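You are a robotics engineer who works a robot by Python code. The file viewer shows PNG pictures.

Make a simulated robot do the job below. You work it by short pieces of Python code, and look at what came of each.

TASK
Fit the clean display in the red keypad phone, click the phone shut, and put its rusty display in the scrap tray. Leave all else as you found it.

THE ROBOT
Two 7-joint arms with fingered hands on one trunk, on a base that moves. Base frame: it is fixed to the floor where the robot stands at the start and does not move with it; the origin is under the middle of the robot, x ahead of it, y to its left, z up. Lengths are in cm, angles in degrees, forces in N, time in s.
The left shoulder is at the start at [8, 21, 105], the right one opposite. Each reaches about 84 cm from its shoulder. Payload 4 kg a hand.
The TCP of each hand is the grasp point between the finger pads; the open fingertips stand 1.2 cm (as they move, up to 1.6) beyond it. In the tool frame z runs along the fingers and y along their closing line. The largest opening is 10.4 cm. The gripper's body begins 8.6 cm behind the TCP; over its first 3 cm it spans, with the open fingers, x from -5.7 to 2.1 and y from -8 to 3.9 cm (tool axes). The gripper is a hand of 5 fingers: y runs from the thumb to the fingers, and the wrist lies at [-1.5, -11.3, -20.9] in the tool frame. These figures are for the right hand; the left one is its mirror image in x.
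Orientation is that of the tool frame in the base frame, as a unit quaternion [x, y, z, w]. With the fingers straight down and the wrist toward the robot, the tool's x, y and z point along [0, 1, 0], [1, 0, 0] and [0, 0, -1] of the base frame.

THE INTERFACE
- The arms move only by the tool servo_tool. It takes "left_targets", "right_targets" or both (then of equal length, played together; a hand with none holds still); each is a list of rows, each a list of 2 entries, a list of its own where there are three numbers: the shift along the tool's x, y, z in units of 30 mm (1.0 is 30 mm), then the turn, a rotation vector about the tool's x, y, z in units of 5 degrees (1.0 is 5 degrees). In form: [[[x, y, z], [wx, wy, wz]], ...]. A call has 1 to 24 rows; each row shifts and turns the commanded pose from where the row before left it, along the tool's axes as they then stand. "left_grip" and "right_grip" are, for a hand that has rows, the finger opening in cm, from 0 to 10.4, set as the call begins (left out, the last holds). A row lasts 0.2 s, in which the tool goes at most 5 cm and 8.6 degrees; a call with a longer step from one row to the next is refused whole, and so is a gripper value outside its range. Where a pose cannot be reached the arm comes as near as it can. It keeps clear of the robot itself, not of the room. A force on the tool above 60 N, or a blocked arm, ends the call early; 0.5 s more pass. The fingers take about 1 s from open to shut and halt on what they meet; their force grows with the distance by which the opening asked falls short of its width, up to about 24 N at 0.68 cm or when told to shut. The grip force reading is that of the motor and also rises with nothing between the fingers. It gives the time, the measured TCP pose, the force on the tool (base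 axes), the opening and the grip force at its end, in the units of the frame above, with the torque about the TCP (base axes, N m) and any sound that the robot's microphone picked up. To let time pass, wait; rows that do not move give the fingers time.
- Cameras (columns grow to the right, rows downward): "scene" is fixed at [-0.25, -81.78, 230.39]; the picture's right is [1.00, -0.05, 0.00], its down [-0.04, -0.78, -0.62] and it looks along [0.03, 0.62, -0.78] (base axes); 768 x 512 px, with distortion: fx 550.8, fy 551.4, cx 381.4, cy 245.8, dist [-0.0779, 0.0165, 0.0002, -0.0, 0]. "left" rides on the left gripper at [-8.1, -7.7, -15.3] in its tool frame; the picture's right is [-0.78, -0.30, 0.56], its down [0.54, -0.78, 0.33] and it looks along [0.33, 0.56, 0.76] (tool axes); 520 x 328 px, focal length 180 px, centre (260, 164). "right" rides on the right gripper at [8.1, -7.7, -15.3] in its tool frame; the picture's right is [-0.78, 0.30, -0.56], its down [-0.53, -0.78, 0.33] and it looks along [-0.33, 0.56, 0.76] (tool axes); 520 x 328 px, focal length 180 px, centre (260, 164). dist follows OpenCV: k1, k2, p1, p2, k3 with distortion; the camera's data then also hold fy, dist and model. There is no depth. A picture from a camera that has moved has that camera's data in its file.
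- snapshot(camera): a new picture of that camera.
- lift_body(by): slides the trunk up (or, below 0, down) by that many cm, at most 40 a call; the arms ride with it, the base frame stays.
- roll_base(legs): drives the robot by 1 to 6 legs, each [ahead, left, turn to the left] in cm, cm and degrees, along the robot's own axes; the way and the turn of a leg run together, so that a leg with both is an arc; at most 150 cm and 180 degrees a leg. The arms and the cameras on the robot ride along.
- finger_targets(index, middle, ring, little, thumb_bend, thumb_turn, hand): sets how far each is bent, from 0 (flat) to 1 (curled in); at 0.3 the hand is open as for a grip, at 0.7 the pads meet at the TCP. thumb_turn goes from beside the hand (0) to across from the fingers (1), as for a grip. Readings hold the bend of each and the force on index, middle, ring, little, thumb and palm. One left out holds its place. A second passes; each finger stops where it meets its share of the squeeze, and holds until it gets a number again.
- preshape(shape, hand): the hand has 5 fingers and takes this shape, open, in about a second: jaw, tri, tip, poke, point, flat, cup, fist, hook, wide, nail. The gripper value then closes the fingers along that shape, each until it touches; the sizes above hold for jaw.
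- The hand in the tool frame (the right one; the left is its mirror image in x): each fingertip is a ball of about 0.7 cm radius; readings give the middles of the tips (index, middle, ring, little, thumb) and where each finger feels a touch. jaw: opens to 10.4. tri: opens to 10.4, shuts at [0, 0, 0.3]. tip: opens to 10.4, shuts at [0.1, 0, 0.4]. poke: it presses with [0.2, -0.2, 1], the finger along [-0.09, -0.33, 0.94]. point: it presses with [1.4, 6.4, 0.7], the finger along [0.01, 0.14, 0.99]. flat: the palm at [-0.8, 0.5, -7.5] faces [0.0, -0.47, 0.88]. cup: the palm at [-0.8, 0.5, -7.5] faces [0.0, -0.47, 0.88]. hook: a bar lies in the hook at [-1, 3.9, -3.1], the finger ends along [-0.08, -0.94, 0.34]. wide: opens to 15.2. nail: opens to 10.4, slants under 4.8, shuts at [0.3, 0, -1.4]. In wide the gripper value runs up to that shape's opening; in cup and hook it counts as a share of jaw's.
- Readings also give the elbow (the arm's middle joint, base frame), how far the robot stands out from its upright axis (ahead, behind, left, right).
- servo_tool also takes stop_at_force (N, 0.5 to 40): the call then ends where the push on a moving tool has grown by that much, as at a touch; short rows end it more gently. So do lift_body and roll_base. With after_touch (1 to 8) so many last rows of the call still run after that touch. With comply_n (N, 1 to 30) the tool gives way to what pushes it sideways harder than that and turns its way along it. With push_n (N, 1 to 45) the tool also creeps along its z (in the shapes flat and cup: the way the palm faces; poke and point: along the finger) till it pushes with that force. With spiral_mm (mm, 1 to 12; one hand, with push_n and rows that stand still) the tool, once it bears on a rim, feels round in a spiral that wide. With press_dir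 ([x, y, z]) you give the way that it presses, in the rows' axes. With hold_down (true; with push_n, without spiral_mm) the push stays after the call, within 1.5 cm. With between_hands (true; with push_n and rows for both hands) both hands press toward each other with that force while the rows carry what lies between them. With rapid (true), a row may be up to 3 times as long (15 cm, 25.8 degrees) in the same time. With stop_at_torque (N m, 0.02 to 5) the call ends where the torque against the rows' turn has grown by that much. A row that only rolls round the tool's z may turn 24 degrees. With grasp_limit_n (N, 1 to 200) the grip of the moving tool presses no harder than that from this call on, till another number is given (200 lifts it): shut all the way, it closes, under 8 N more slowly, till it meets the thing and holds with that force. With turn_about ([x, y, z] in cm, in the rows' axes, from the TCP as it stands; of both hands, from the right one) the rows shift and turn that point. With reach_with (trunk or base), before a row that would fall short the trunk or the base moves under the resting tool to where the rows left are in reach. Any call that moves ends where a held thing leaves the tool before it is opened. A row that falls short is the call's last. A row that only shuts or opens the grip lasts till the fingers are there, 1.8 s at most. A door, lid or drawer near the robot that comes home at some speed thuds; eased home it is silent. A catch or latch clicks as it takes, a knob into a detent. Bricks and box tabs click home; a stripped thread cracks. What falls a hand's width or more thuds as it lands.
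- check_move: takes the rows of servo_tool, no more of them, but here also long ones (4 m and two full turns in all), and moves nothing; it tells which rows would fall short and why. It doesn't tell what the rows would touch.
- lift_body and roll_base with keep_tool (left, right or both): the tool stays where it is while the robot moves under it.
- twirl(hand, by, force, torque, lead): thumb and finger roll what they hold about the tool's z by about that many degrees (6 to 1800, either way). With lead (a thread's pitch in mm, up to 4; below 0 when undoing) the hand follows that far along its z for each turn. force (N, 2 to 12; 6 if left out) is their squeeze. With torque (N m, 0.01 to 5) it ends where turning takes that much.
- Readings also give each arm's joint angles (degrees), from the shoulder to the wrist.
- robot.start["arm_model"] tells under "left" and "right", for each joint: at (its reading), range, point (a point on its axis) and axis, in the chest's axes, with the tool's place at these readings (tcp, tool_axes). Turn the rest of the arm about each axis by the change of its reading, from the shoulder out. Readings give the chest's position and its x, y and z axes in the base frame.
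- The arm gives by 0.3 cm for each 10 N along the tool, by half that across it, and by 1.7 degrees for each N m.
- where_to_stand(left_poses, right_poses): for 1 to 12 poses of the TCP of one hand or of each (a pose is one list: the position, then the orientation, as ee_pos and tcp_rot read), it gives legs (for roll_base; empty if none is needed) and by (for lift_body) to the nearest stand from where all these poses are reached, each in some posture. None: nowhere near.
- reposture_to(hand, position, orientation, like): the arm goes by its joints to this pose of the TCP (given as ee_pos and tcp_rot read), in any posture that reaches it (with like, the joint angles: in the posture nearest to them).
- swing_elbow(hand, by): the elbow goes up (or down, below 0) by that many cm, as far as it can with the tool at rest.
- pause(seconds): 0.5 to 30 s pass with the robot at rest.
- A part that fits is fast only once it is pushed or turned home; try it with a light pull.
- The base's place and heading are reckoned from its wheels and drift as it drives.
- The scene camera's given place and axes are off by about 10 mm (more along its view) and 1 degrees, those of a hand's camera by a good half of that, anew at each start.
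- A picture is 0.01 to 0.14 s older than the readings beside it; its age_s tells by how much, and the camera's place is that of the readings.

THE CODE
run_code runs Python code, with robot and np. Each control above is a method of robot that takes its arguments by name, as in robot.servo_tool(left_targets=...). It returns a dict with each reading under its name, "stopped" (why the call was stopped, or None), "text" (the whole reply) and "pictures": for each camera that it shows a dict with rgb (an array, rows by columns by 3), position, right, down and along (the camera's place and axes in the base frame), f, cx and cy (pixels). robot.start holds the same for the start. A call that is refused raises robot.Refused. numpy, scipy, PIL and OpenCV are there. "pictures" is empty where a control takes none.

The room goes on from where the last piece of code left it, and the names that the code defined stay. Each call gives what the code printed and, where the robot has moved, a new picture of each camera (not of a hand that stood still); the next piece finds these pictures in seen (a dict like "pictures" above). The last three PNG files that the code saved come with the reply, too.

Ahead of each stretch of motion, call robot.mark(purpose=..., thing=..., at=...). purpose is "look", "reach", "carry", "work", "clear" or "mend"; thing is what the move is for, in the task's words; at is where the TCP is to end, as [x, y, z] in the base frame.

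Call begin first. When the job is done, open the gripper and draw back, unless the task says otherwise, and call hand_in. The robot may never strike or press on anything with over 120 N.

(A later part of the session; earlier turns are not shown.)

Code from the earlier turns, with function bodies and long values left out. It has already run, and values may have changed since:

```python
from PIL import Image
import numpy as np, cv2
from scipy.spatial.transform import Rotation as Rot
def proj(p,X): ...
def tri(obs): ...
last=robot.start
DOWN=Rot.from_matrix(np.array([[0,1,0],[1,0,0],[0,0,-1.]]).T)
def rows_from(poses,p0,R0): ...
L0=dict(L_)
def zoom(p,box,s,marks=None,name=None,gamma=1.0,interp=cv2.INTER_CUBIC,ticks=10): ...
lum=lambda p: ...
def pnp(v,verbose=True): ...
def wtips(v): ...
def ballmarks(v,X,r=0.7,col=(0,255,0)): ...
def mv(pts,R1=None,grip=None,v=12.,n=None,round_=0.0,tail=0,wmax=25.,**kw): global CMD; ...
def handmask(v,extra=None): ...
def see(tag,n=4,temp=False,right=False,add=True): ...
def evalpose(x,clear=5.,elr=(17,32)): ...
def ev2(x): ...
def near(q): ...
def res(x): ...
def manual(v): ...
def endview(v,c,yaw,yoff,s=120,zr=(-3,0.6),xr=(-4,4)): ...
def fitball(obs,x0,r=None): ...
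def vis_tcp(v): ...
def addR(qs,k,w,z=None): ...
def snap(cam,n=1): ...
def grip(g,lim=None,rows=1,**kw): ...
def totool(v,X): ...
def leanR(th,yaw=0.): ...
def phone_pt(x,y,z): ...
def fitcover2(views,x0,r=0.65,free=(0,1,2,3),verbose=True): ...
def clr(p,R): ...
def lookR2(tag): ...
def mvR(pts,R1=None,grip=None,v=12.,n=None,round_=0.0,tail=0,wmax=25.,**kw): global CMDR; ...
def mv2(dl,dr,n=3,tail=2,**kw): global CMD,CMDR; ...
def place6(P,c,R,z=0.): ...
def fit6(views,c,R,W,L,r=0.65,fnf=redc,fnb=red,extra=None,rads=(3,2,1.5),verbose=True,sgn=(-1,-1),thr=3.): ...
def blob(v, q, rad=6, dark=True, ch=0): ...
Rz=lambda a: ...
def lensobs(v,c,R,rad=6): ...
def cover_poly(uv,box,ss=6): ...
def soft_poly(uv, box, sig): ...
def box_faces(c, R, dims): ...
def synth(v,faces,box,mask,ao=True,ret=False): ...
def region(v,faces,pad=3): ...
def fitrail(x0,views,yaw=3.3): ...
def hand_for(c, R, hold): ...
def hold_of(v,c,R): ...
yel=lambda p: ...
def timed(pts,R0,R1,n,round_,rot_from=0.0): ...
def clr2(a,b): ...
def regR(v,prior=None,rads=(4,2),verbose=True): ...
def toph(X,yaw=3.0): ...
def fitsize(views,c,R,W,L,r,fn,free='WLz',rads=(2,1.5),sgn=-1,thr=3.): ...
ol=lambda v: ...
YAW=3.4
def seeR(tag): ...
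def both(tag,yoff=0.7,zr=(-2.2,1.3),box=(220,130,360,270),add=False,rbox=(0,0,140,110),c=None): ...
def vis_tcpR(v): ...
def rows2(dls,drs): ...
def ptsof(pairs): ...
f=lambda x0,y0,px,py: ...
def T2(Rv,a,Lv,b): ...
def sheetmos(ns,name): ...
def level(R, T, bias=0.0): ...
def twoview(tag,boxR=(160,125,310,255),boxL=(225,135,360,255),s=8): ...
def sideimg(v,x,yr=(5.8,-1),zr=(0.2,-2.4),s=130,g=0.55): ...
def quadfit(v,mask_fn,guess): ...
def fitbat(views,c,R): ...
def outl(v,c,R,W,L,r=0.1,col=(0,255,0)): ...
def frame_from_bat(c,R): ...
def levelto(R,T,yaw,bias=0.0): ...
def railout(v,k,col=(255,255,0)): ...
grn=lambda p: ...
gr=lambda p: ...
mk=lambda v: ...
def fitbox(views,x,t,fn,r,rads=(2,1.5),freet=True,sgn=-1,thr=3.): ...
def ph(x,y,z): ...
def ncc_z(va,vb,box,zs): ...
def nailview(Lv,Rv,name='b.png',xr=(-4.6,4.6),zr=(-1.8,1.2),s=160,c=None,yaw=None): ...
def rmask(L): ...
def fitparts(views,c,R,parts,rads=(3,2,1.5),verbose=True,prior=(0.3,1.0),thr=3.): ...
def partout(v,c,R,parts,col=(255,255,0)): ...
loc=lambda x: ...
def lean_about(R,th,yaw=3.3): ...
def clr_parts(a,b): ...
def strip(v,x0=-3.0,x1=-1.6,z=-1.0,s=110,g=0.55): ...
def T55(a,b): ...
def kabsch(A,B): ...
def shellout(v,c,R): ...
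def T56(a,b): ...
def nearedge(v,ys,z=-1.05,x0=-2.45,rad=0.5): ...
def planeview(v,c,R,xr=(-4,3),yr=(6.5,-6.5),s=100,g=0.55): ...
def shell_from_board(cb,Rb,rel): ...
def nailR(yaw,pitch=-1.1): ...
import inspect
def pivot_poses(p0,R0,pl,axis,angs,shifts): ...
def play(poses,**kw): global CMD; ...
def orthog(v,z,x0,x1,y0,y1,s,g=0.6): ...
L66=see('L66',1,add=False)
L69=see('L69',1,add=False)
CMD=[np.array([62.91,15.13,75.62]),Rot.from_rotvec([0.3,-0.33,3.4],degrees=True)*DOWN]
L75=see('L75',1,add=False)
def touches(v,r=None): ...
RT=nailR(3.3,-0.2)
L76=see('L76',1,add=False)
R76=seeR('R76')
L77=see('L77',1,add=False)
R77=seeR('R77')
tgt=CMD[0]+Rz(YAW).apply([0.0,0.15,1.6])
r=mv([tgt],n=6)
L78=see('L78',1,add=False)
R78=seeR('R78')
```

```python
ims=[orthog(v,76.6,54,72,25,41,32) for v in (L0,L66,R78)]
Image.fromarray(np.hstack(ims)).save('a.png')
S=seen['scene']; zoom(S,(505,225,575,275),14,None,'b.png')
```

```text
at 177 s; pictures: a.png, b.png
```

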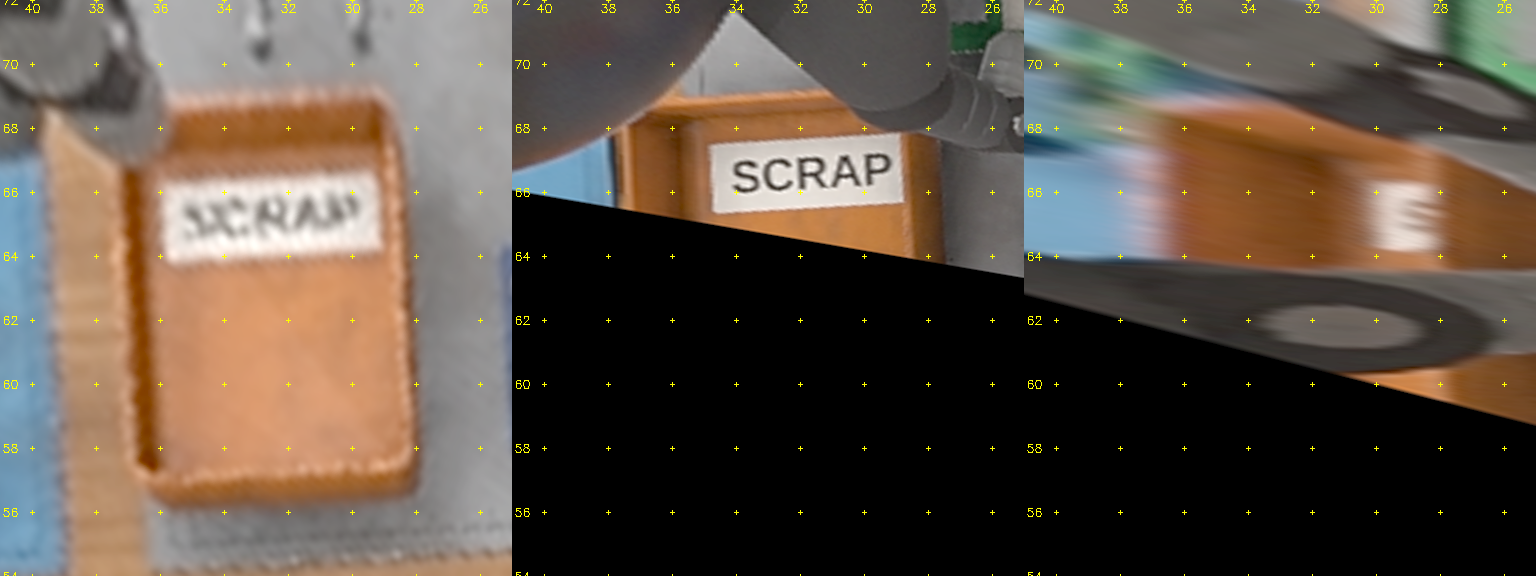

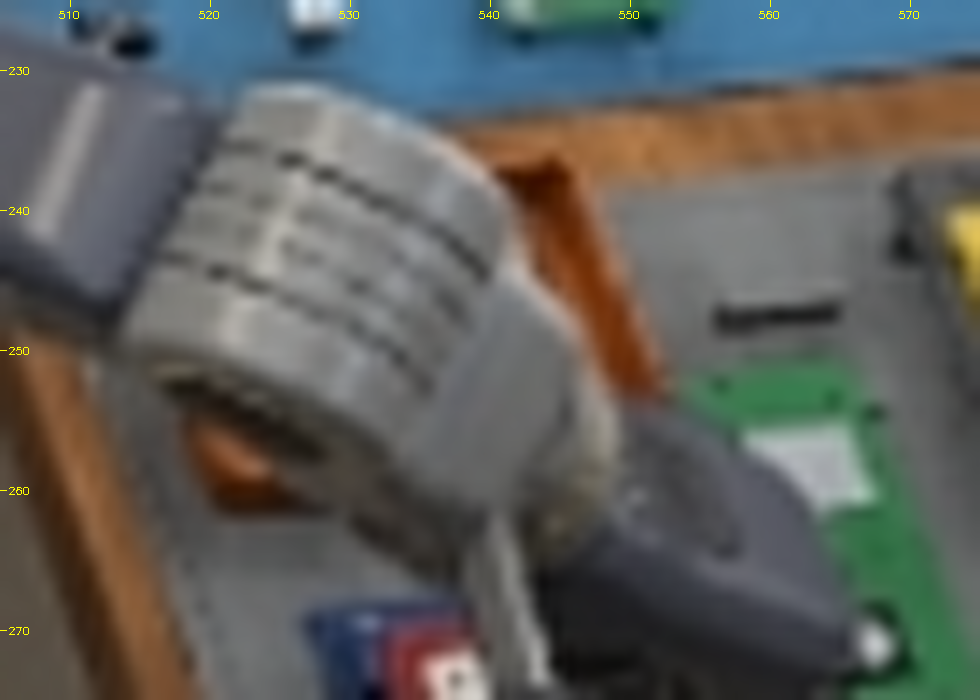

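```python
tgt=np.array([62.9,32.9,76.35])
robot.mark(purpose='carry',thing='rusty display',at=[float(x) for x in tgt])
r=mv([np.array([62.85,19,80.0]),np.array([62.9,32.7,79.9]),tgt],n=14,round_=2.5); print(r['left_touch'])
L79=see('L79',1,add=False); R79=seeR('R79')
zoom(L79,(195,125,345,265),7,None,'b.png',0.6)
c0=ph(0,0,-1.1)
Image.fromarray(planeview(R79,c0,Rz(YAW),(-3.2,3.2),(6.5,-6.5),90,0.6)).save('a.png')
```

```text
t 180.4 stop None | pos [63.41 33.44 76.49] rot [ 0.32 -0.32  3.4 ] F [0.0, 0.8, -1.0] T [0.0, 0.02, 0.04] gap 1.04 gf 8.1 ff [6.7, 0.0, 0.1, 0.0, 6.6, 0.0]
   > left joints allow a turn about the tool's z of: [110.0, -140.0]
   cmd [62.9  32.9  76.35] read-cmd [0.51 0.54 0.14] tips [-0.03, 1.33, 0.34] [0.04, -1.54, 0.34]
[[0.47, 1.43, 1.14], None, None, None, [0.55, -1.6, 1.07]]
L79 n 11 med 0.35 C [56.2  24.75 91.57] sd [0.027 0.036 0.058]
   vis tcp [63.13 32.94 76.49] vis-cmd [0.23 0.04 0.14] rot [ 0.21 -0.31  3.31]
   side cam 48 [58.9  -6.06 86.23] 0.42
at 180 s; pictures: scene, left, b.png, a.png
```

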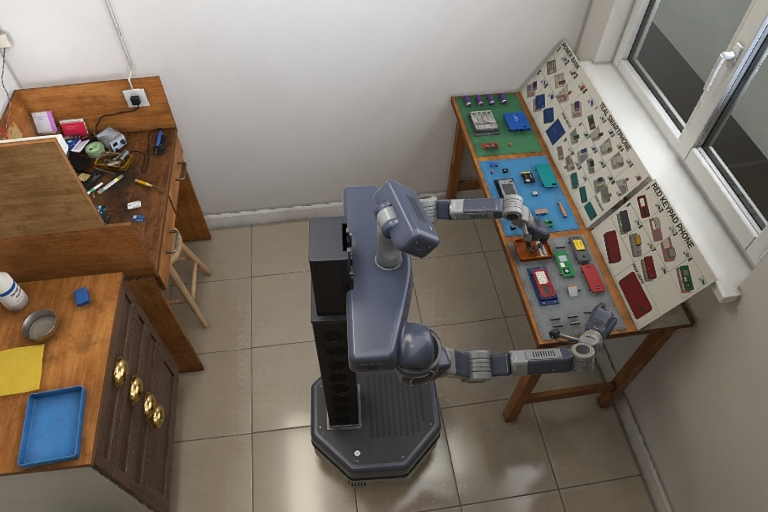

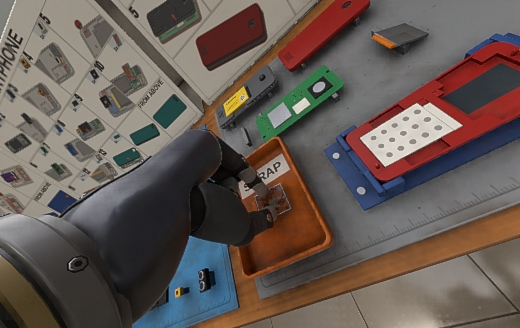

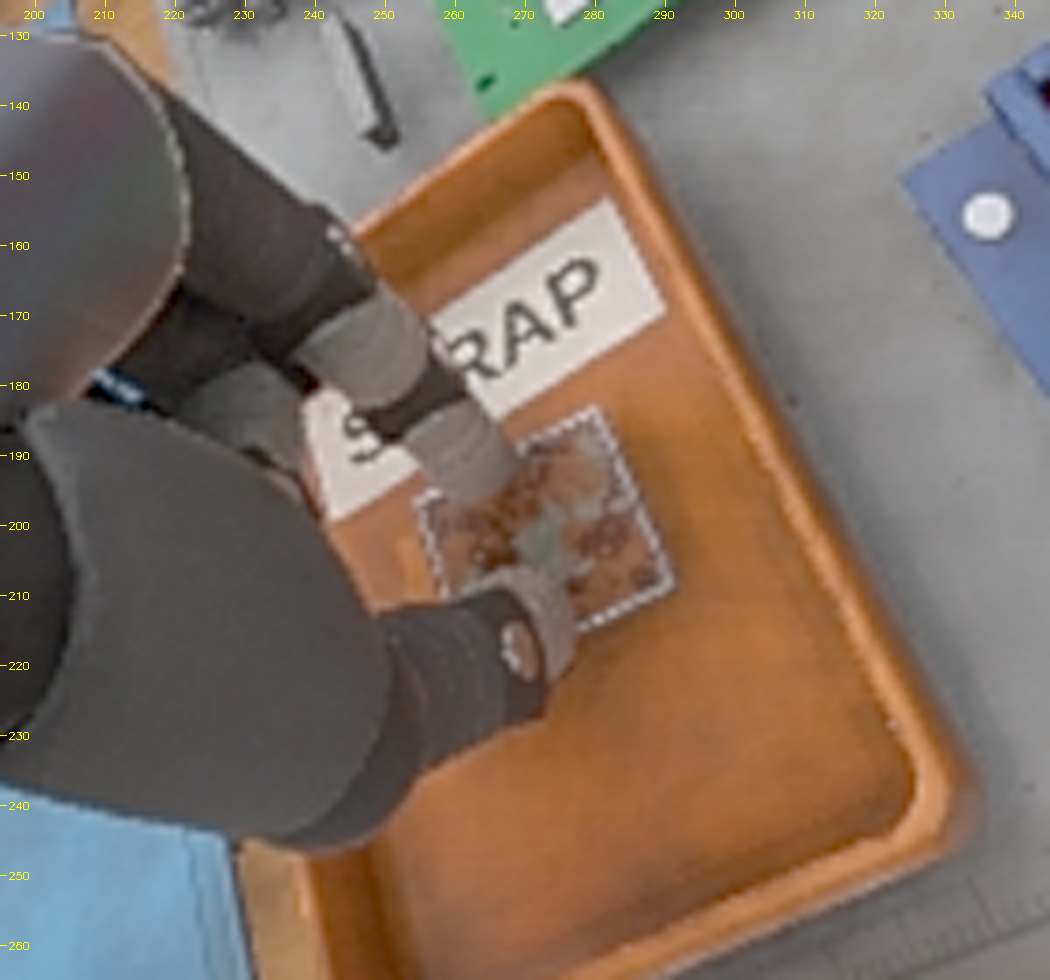

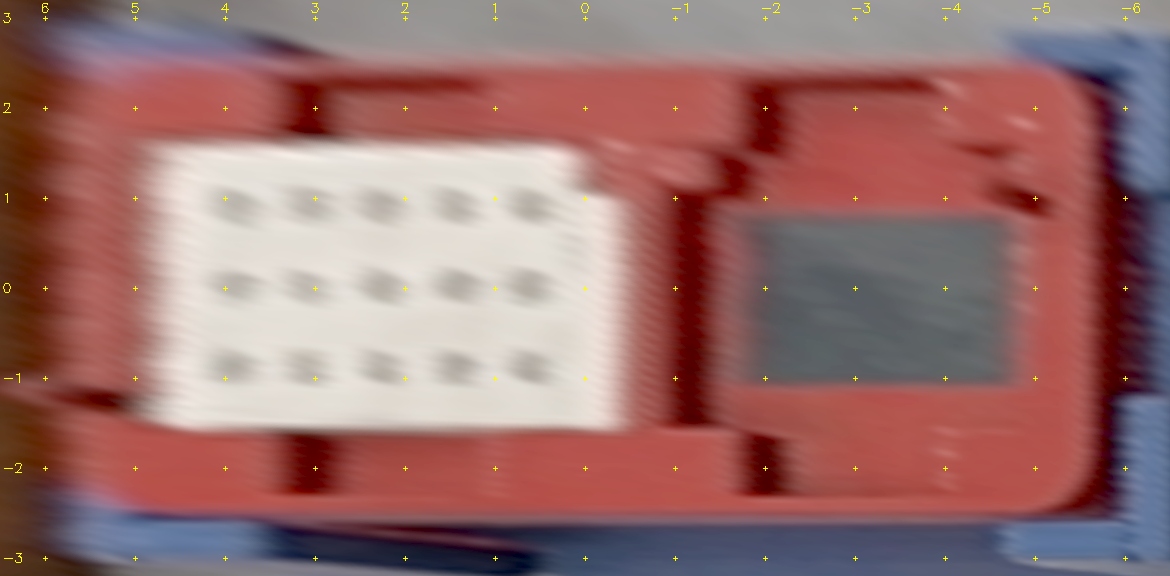

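```python
ims=[]
for v in (L66,L78,L79,R79,L69,L75):
    u=proj(v,np.array([[72.4,14.5,75.2]]))[0]; b=(int(u[0])-36,int(u[1])-30,int(u[0])+36,int(u[1])+30); b=(b[0],max(b[1],0),b[2],max(b[1],0)+60); print(v['tag'],b)
    ims.append(zoom(v,b,8,None,None,0.7))
Image.fromarray(np.vstack([np.hstack(ims[:3]),np.hstack(ims[3:])])).save('a.png')
```

```text
L66 (339, 126, 411, 186)
L78 (229, 114, 301, 174)
L79 (360, 6, 432, 66)
R79 (130, 105, 202, 165)
L69 (215, 105, 287, 165)
L75 (221, 110, 293, 170)
at 180 s; pictures: a.png
```

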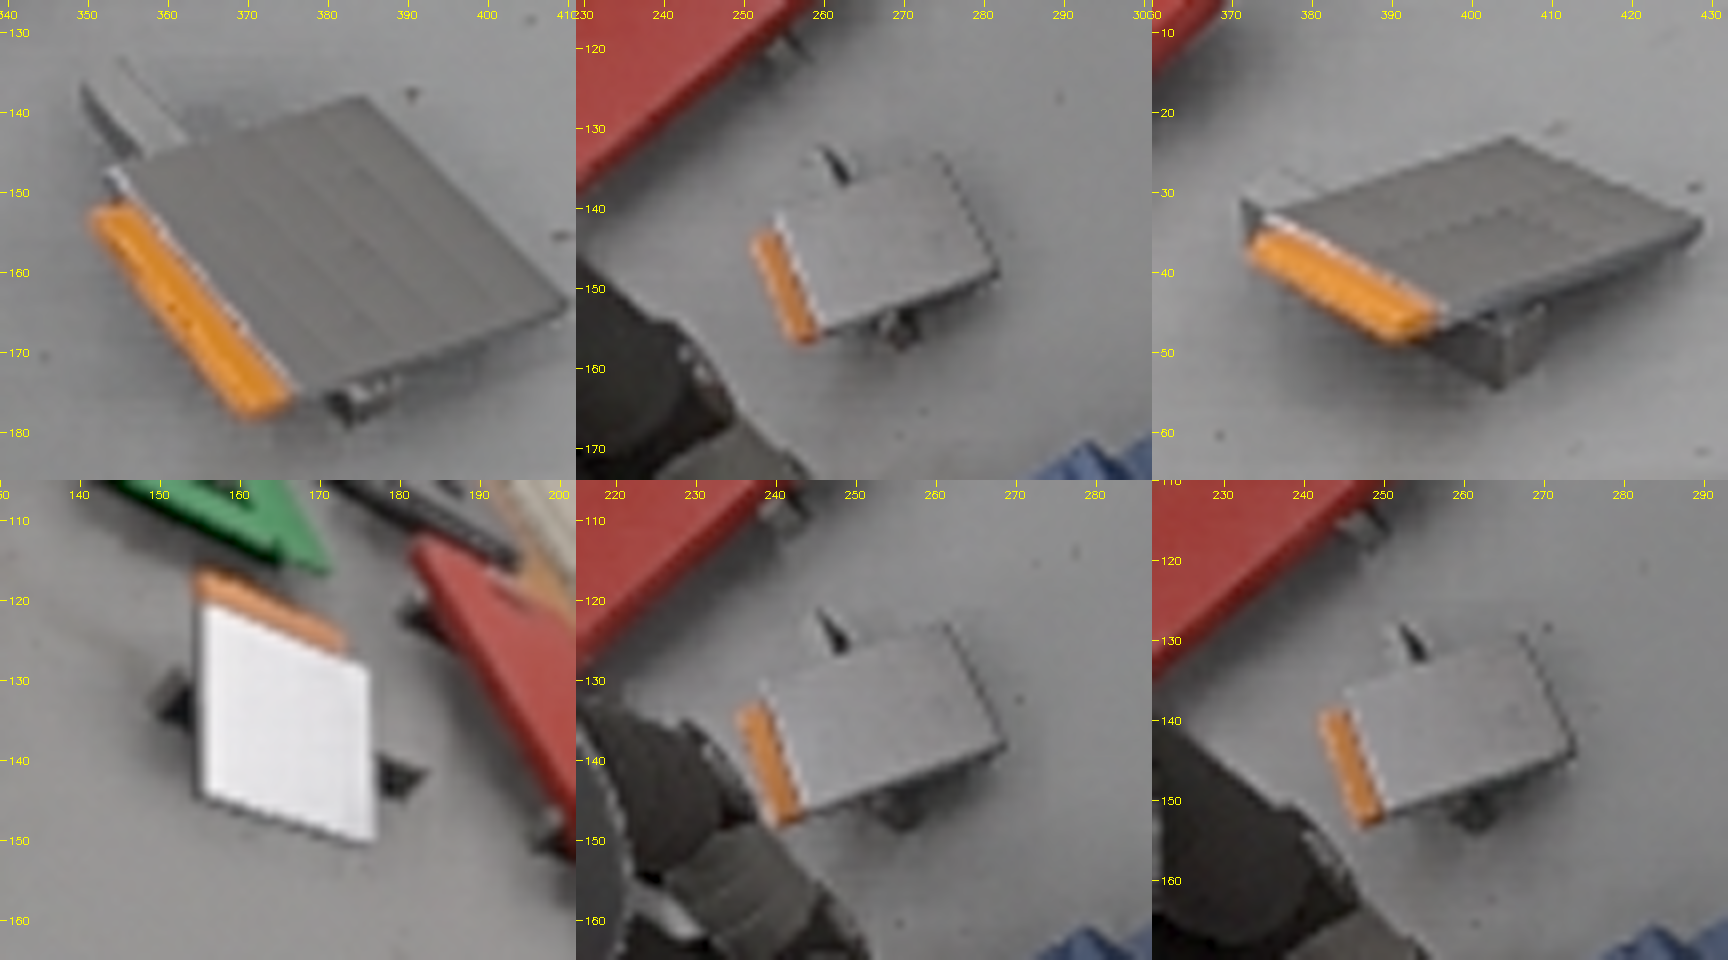

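```python
org={'L66':(339,126,0,0),'L78':(229,114,576,0),'L79':(360,6,1152,0),'R79':(130,105,0,480),'L69':(215,105,576,480),'L75':(221,110,1152,480)}
def P_(t,x,y):
    o=org[t]; return (globals()[t],o[0]+(x-o[2])/8,o[1]+(y-o[3])/8)
cor={'A':[P_('L66',118,168),P_('L79',1272,212),P_('R79',370,667),P_('L69',762,682),P_('L75',1345,690),P_('L78',778,210)],
 'B':[P_('L66',363,94),P_('L79',1510,134),P_('R79',377,838),P_('L69',945,622),P_('L75',1522,633),P_('L78',938,152)],
 'C':[P_('L66',570,301),P_('L79',1700,218),P_('R79',203,790),P_('L69',1005,738),P_('L75',1574,746),P_('L78',997,268)],
 'D':[P_('L66',306,392),P_('L79',1452,308),P_('R79',202,601),P_('L69',806,812),P_('L75',1386,812),P_('L78',823,330)]}
CO={}
for k,o in cor.items():
    X,e=tri(o); CO[k]=X; print(k,X,e)
print('W',np.linalg.norm(CO['A']-CO['D']),np.linalg.norm(CO['B']-CO['C']),'L',np.linalg.norm(CO['A']-CO['B']),np.linalg.norm(CO['D']-CO['C']))
DW,DL=3.07,3.36
Ploc=np.array([[DW/2,DL/2,0],[DW/2,-DL/2,0],[-DW/2,-DL/2,0],[-DW/2,DL/2,0]]); Pw=np.array([CO[k] for k in 'ABCD'])
Rd0=Rot.align_vectors(Pw-Pw.mean(0),Ploc)[0]; cd0=Pw.mean(0); print(cd0,Rd0.as_euler('ZXY',degrees=True))
```

```text
A [73.67 15.67 76.08] [0.02, 0.05, 0.08, 0.01, 0.04, 0.07]
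B [73.86 12.79 74.59] [0.02, 0.01, 0.07, 0.04, 0.09, 0.05]
C [70.92 12.6  74.55] [0.02, 0.06, 0.07, 0.07, 0.01, 0.0]
D [70.67 15.5  76.05] [0.03, 0.04, 0.01, 0.03, 0.01, 0.03]
W 3.0049625621627967 2.946404588646981 L 3.2481687148299407 3.2745228660065884
[72.28   14.14   75.3175] [ 4.10897224 27.28866983 -0.89270039]
at 180 s; pictures: none, as the robot has not moved
```

```python
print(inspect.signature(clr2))
RT=nailR(4.0,-0.3)
corner=np.array([0.54,0,1.13])
pG=cd0+Rd0.apply([0,0.35,-0.15])-RT.apply(corner); print(pG.round(2))
robot.mark(purpose='carry',thing='rusty display',at=[float(x) for x in CMD[0]+[0,0,-0.3]])
r=mv([CMD[0]+[0,0,-0.3]],n=2)
robot.mark(purpose='clear',thing='rusty display',at=[float(x) for x in CMD[0]])
r=grip(2.1)
hov=pG+[-0.12,0.08,0.75]
robot.mark(purpose='reach',thing='clean display',at=[float(x) for x in pG])
r=mv([CMD[0]+[0,0,3.9],hov+[-0.5,1.0,3.0],hov],RT,n=15,round_=2.5)
L80=see('L80',1,add=False); R80=seeR('R80')
w=nailview(L80,R80,'a.png',xr=(-4.6,4.6),zr=(-2,3),s=130,c=cd0,yaw=4.1)
zoom(L80,(225,155,315,245),11,outl(L80,cd0,Rd0,DW,DL,0.02),'b.png',0.6)
```

```text
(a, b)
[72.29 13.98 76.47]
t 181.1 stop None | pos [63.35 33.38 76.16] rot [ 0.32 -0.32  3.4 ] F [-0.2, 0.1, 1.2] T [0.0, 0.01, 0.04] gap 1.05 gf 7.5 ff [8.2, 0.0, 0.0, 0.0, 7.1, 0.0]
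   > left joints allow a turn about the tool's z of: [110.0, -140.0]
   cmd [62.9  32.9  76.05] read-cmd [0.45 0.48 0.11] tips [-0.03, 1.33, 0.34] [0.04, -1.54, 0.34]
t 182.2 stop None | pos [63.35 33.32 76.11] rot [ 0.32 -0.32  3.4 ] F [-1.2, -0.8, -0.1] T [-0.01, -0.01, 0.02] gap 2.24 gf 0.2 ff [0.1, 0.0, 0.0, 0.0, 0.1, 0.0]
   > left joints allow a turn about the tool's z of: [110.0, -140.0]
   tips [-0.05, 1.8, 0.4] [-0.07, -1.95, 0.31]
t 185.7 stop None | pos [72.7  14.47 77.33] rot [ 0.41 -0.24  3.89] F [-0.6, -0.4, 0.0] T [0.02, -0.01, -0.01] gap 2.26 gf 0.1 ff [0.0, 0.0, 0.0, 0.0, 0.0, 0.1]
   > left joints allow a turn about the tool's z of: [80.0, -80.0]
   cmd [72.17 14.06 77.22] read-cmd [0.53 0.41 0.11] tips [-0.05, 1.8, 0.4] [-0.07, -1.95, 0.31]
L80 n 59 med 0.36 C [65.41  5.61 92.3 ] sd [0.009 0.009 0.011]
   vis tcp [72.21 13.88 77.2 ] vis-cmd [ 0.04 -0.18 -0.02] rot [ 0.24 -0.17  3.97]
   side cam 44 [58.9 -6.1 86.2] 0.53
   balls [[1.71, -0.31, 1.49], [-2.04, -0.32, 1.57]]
at 186 s; pictures: scene, left, a.png, b.png
```

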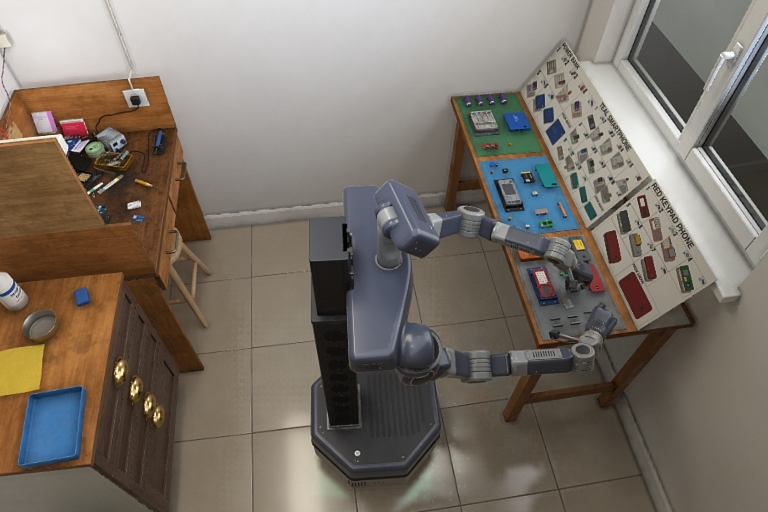

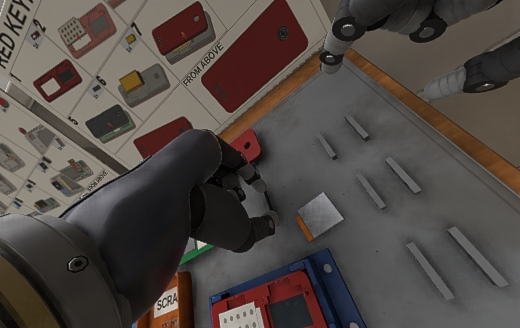

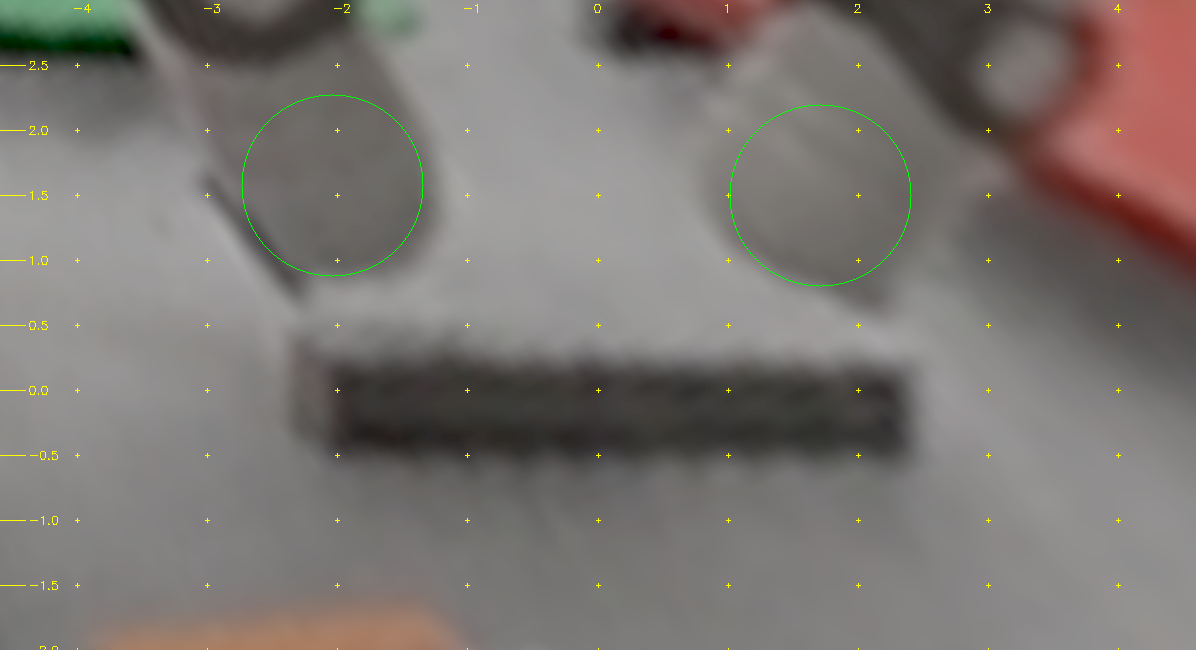

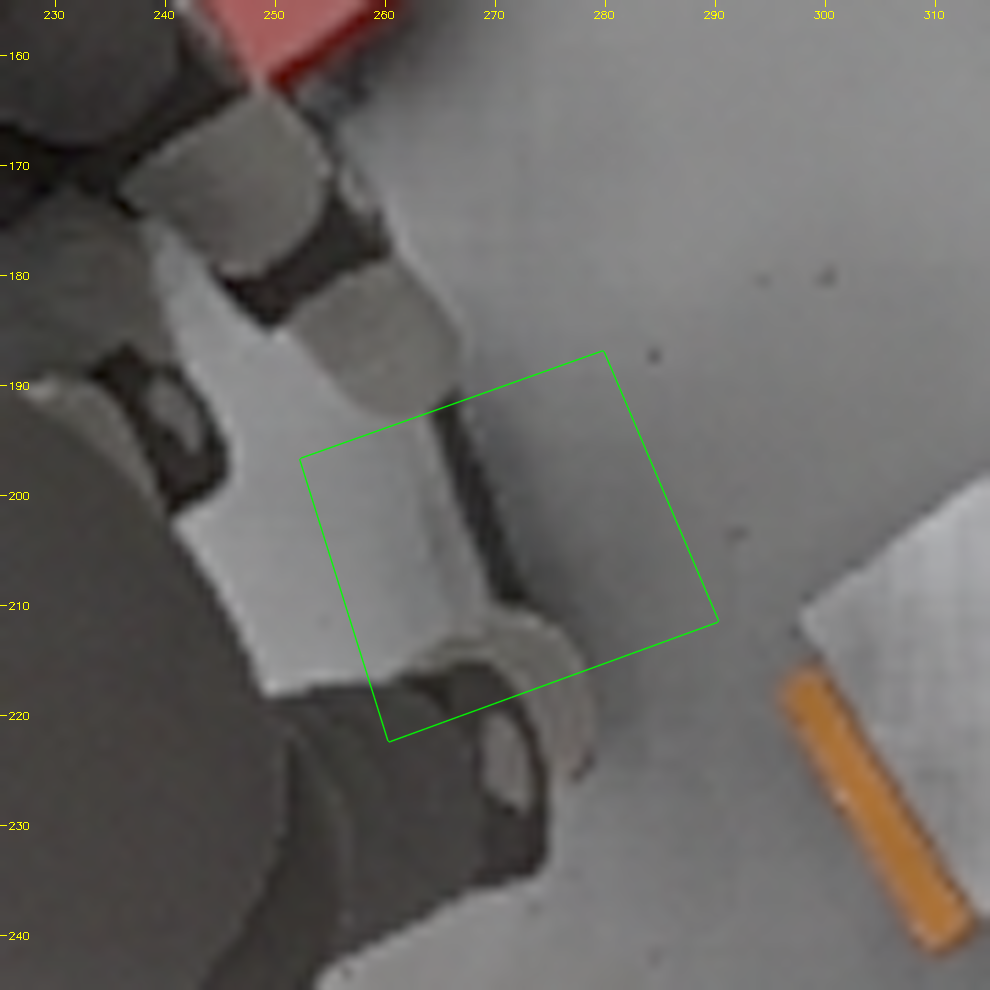

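```python
Image.fromarray(np.hstack([zoom(R79,(0,0,260,220),3,None,None,0.6),zoom(R80,(0,0,260,220),3,None,None,0.6)])).save('a.png')
zoom(L80,(140,150,400,328),5,None,'b.png',0.6)
S=seen['scene']; zoom(S,(505,225,625,325),9,None,'c.png')
print(last['text'])
```

```text
time: 185.7
left_ee_pos: [72.7, 14.47, 77.33]
left_tcp_rot: [0.683, 0.731, 0.004, -0.001]
left_wrist_force: [-0.6, -0.4, 0.0]
left_wrist_torque: [0.02, -0.01, -0.01]
left_finger_gap: 2.26
left_grip_force: 0.1
left_shape: tip
left_bend: [0.61, 0.93, 0.95, 0.96, 0.61, 1.0]
left_finger forces: [0.0, 0.0, 0.0, 0.0, 0.0, 0.1]
left_fingertips: [[-0.05, 1.8, 0.4], [0.97, -0.33, -4.77], [2.53, -0.77, -5.47], [3.58, -0.73, -6.23], [-0.07, -1.95, 0.31]]
left_joint angles: [22.4, 67.4, -66.5, 64.2, 35.3, -70.4, 40.5]
left_elbow: [37.62, 33.0, 92.15]
right_ee_pos: [75.78, 0.99, 80.14]
right_tcp_rot: [0.289, 0.895, 0.297, 0.165]
right_wrist_force: [0.2, -0.7, 1.1]
right_wrist_torque: [-0.01, 0.02, -0.03]
right_finger_gap: 6.27
right_grip_force: 0.1
right_shape: tip
right_bend: [0.46, 0.93, 0.95, 0.96, 0.45, 1.0]
right_finger forces: [0.0, 0.0, 0.0, 0.0, 0.0, 0.0]
right_fingertips: [[-0.03, 3.77, 0.44], [-0.95, -0.44, -4.71], [-2.56, -0.69, -5.6], [-3.62, -0.82, -6.24], [0.03, -3.97, 0.26]]
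right_joint angles: [-17.3, 48.1, 26.4, 54.2, 48.4, -58.1, -78.1]
right_elbow: [32.9, -13.75, 83.11]
left joints allow a turn about the tool's z of: [80.0, -80.0]
trunk travel left (down, up): [-42.1, 41.9]
robot x, y, heading: [4.84, 0.09, 0.3]
stands out: [74.2, 27.0, 40.9, 29.0]
chest position: [5.44, -0.01, 104.65]
chest axes: [[1.0, -0.0001, -0.0035], [0.0001, 1.0, -0.0005], [0.0035, 0.0005, 1.0]]
at 186 s; pictures: a.png, b.png, c.png
```

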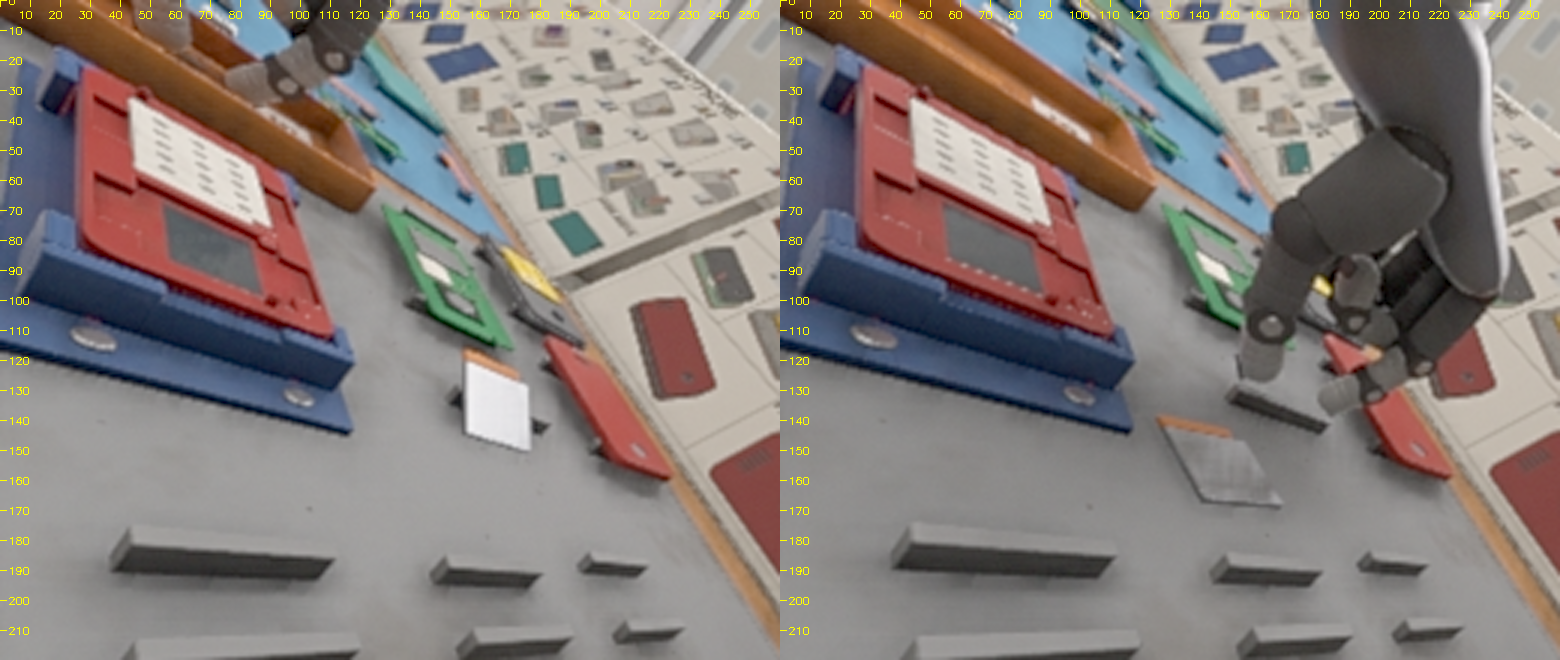

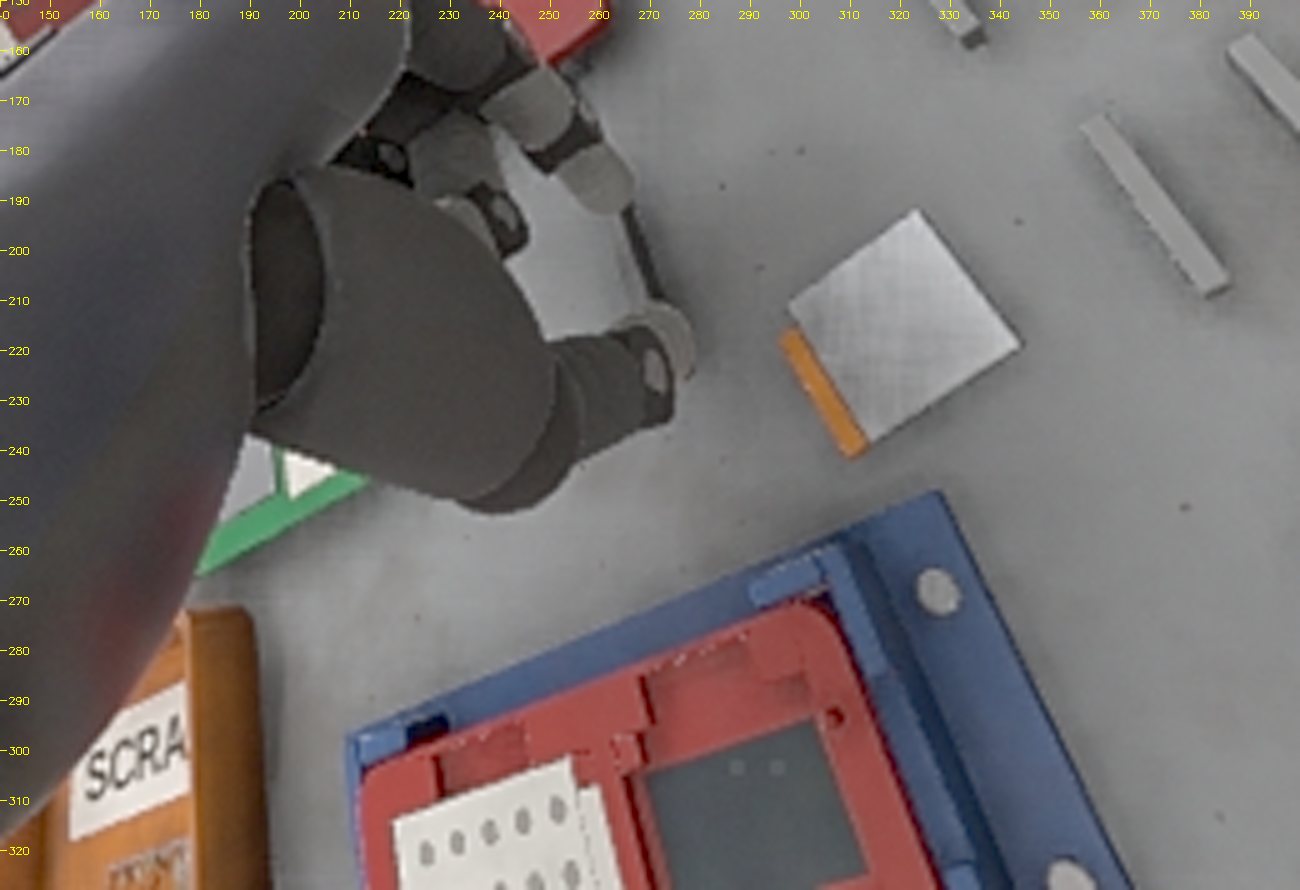

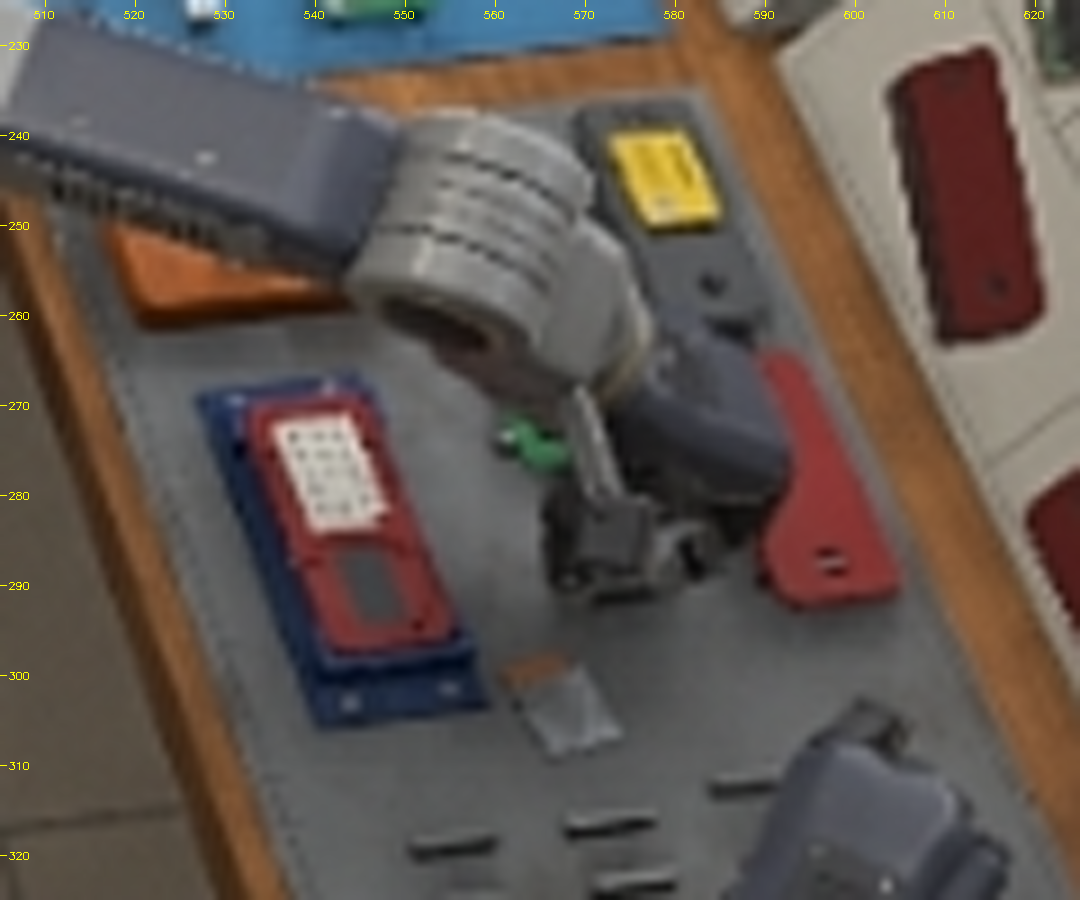

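```python
a=zoom(L80,(288,182,352,250),14,None,None,0.6,ticks=5); b=zoom(R80,(115,120,179,188),14,None,None,0.6,ticks=5)
Image.fromarray(np.hstack([a,b])).save('a.png')
Image.fromarray(np.hstack([orthog(L80,74.55,66,73,6.5,13.5,130),orthog(R80,74.55,66,73,6.5,13.5,130)])).save('b.png')
```

```text
at 186 s; pictures: a.png, b.png
```

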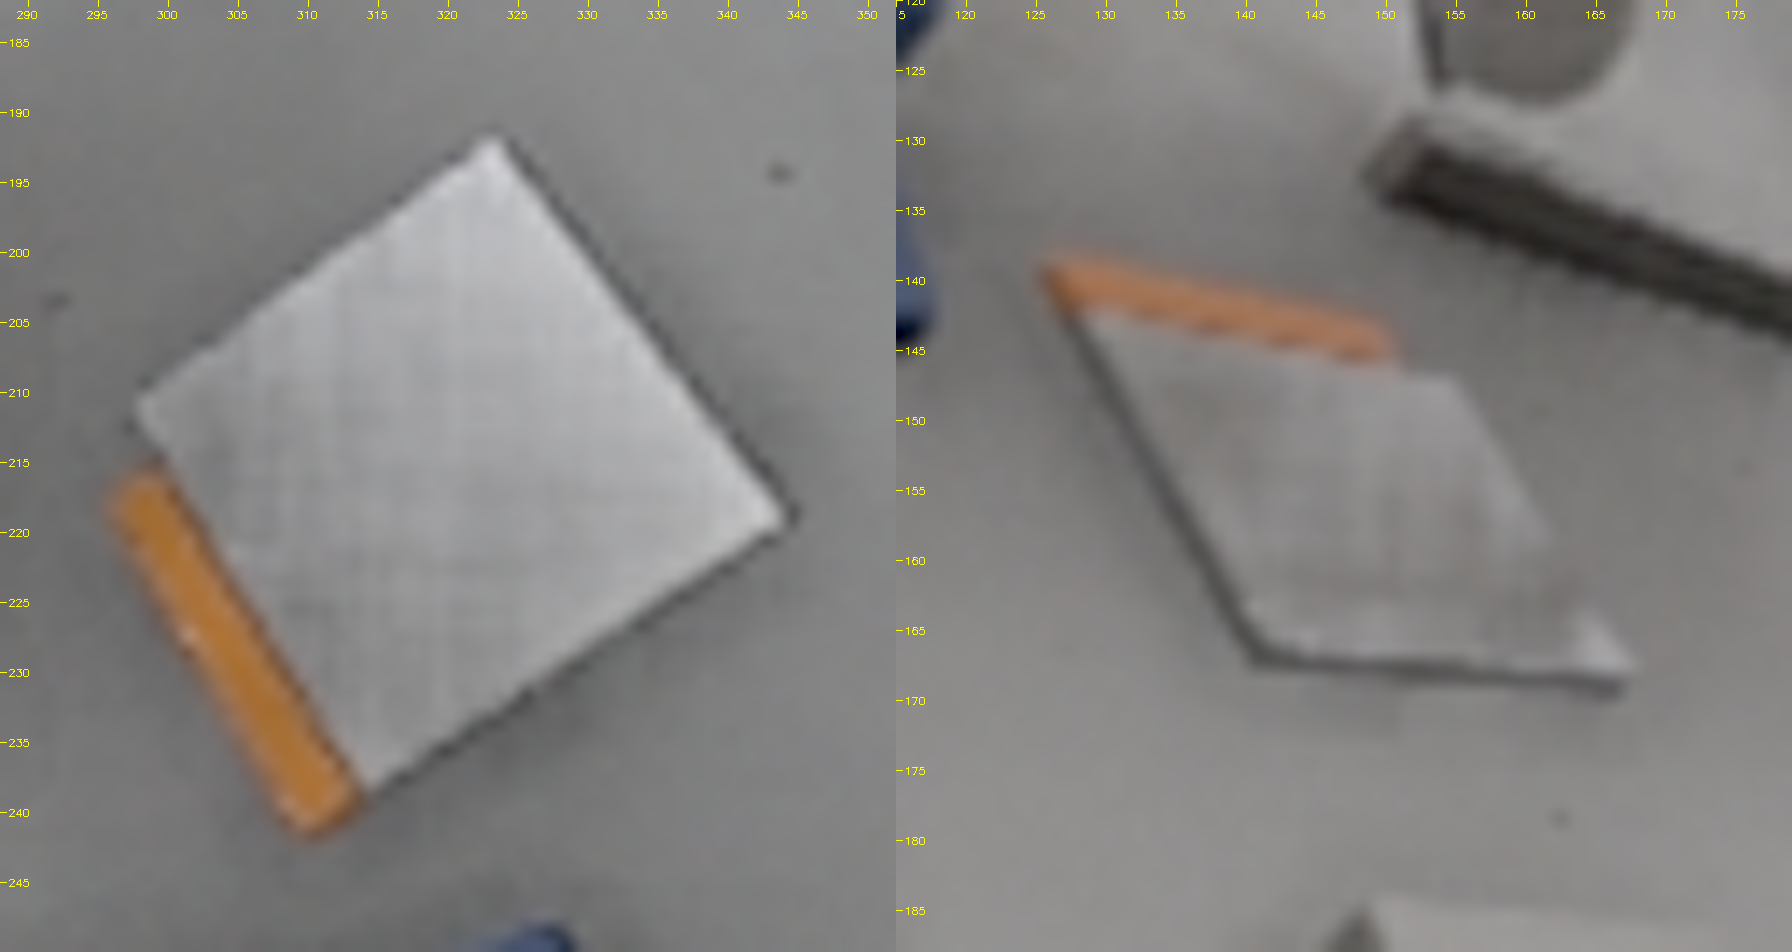

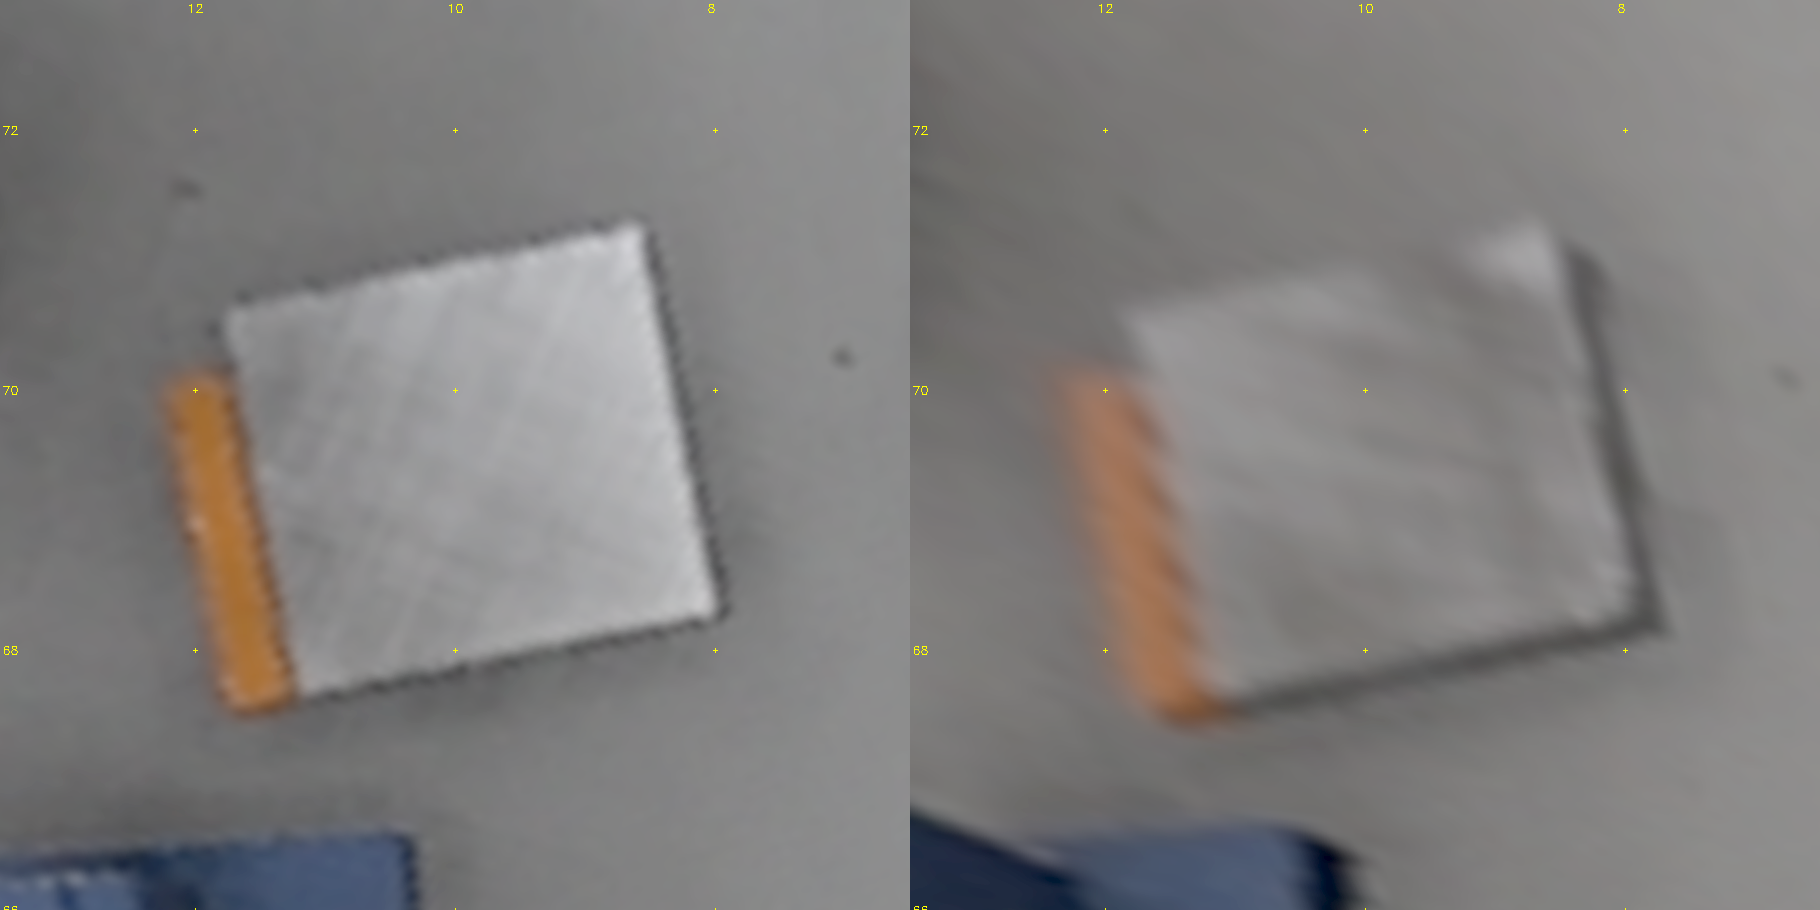

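```python
cd1=np.array([69.455,9.87,74.55]); Rd1=Rz(11.7)
RT=Rz(11.7)*Rot.from_euler('x',-20,degrees=True)*Rot.from_euler('y',-0.4,degrees=True)*DOWN
pG=cd1+Rd1.apply([0,0.2,-0.22])-RT.apply(corner); print(pG.round(2))
hov=pG+[0.0,0.08,0.7]
print(robot.check_move(left_targets=rows_from([(hov,RT)],CMD[0],CMD[1]))['text'][:300])
robot.mark(purpose='reach',thing='clean display',at=[float(x) for x in pG])
r=mv([CMD[0]+[-1.6,-2.6,0.1],hov],RT,n=8,round_=1.5)
L81=see('L81',1,add=False); R81=seeR('R81')
w=nailview(L81,R81,'a.png',xr=(-4.6,4.6),zr=(-1.5,3),s=130,c=cd1,yaw=11.7)
zoom(L81,(225,155,315,245),11,outl(L81,cd1,Rd1,3.06,3.31,0.02),'b.png',0.6)
p,Rt=vis_tcp(L81); print('corner',Rd1.inv().apply(p+Rt.apply(corner)-cd1).round(2))
```

```text
[69.43  9.95 75.58]
every row is in reach
left fingertips at the last pose, as now bent (base frame): [[71.8, 10.8, 75.9], [69.1, 12.9, 80.5], [68.4, 14.5, 80.6], [68.1, 15.7, 80.9], [68.2, 10.1, 76.0]]
t 187.7 stop None | pos [69.9  10.58 76.3 ] rot [-19.75  -2.29  11.83] F [0.9, -0.1, -0.1] T [-0.04, -0.01, -0.03] gap 2.26 gf 0.1 ff [0.0, 0.1, 0.1, 0.0, 0.0, 0.1]
   > left joints allow a turn about the tool's z of: [110.0, -100.0]
   cmd [69.43 10.03 76.28] read-cmd [0.47 0.55 0.02] tips [-0.05, 1.8, 0.4] [-0.07, -1.95, 0.31]
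L81 n 45 med 0.54 C [62.7   6.32 93.18] sd [0.012 0.008 0.015]
   vis tcp [69.38  9.91 76.29] vis-cmd [-0.05 -0.12  0.02] rot [-19.77  -1.95  11.85]
   side cam 46 [58.9  -6.1  86.25] 0.48
   balls [[1.73, -0.12, 1.38], [-2.02, -0.13, 1.48]]
corner [-0.07  0.18  0.5 ]
at 188 s; pictures: scene, left, a.png, b.png
```

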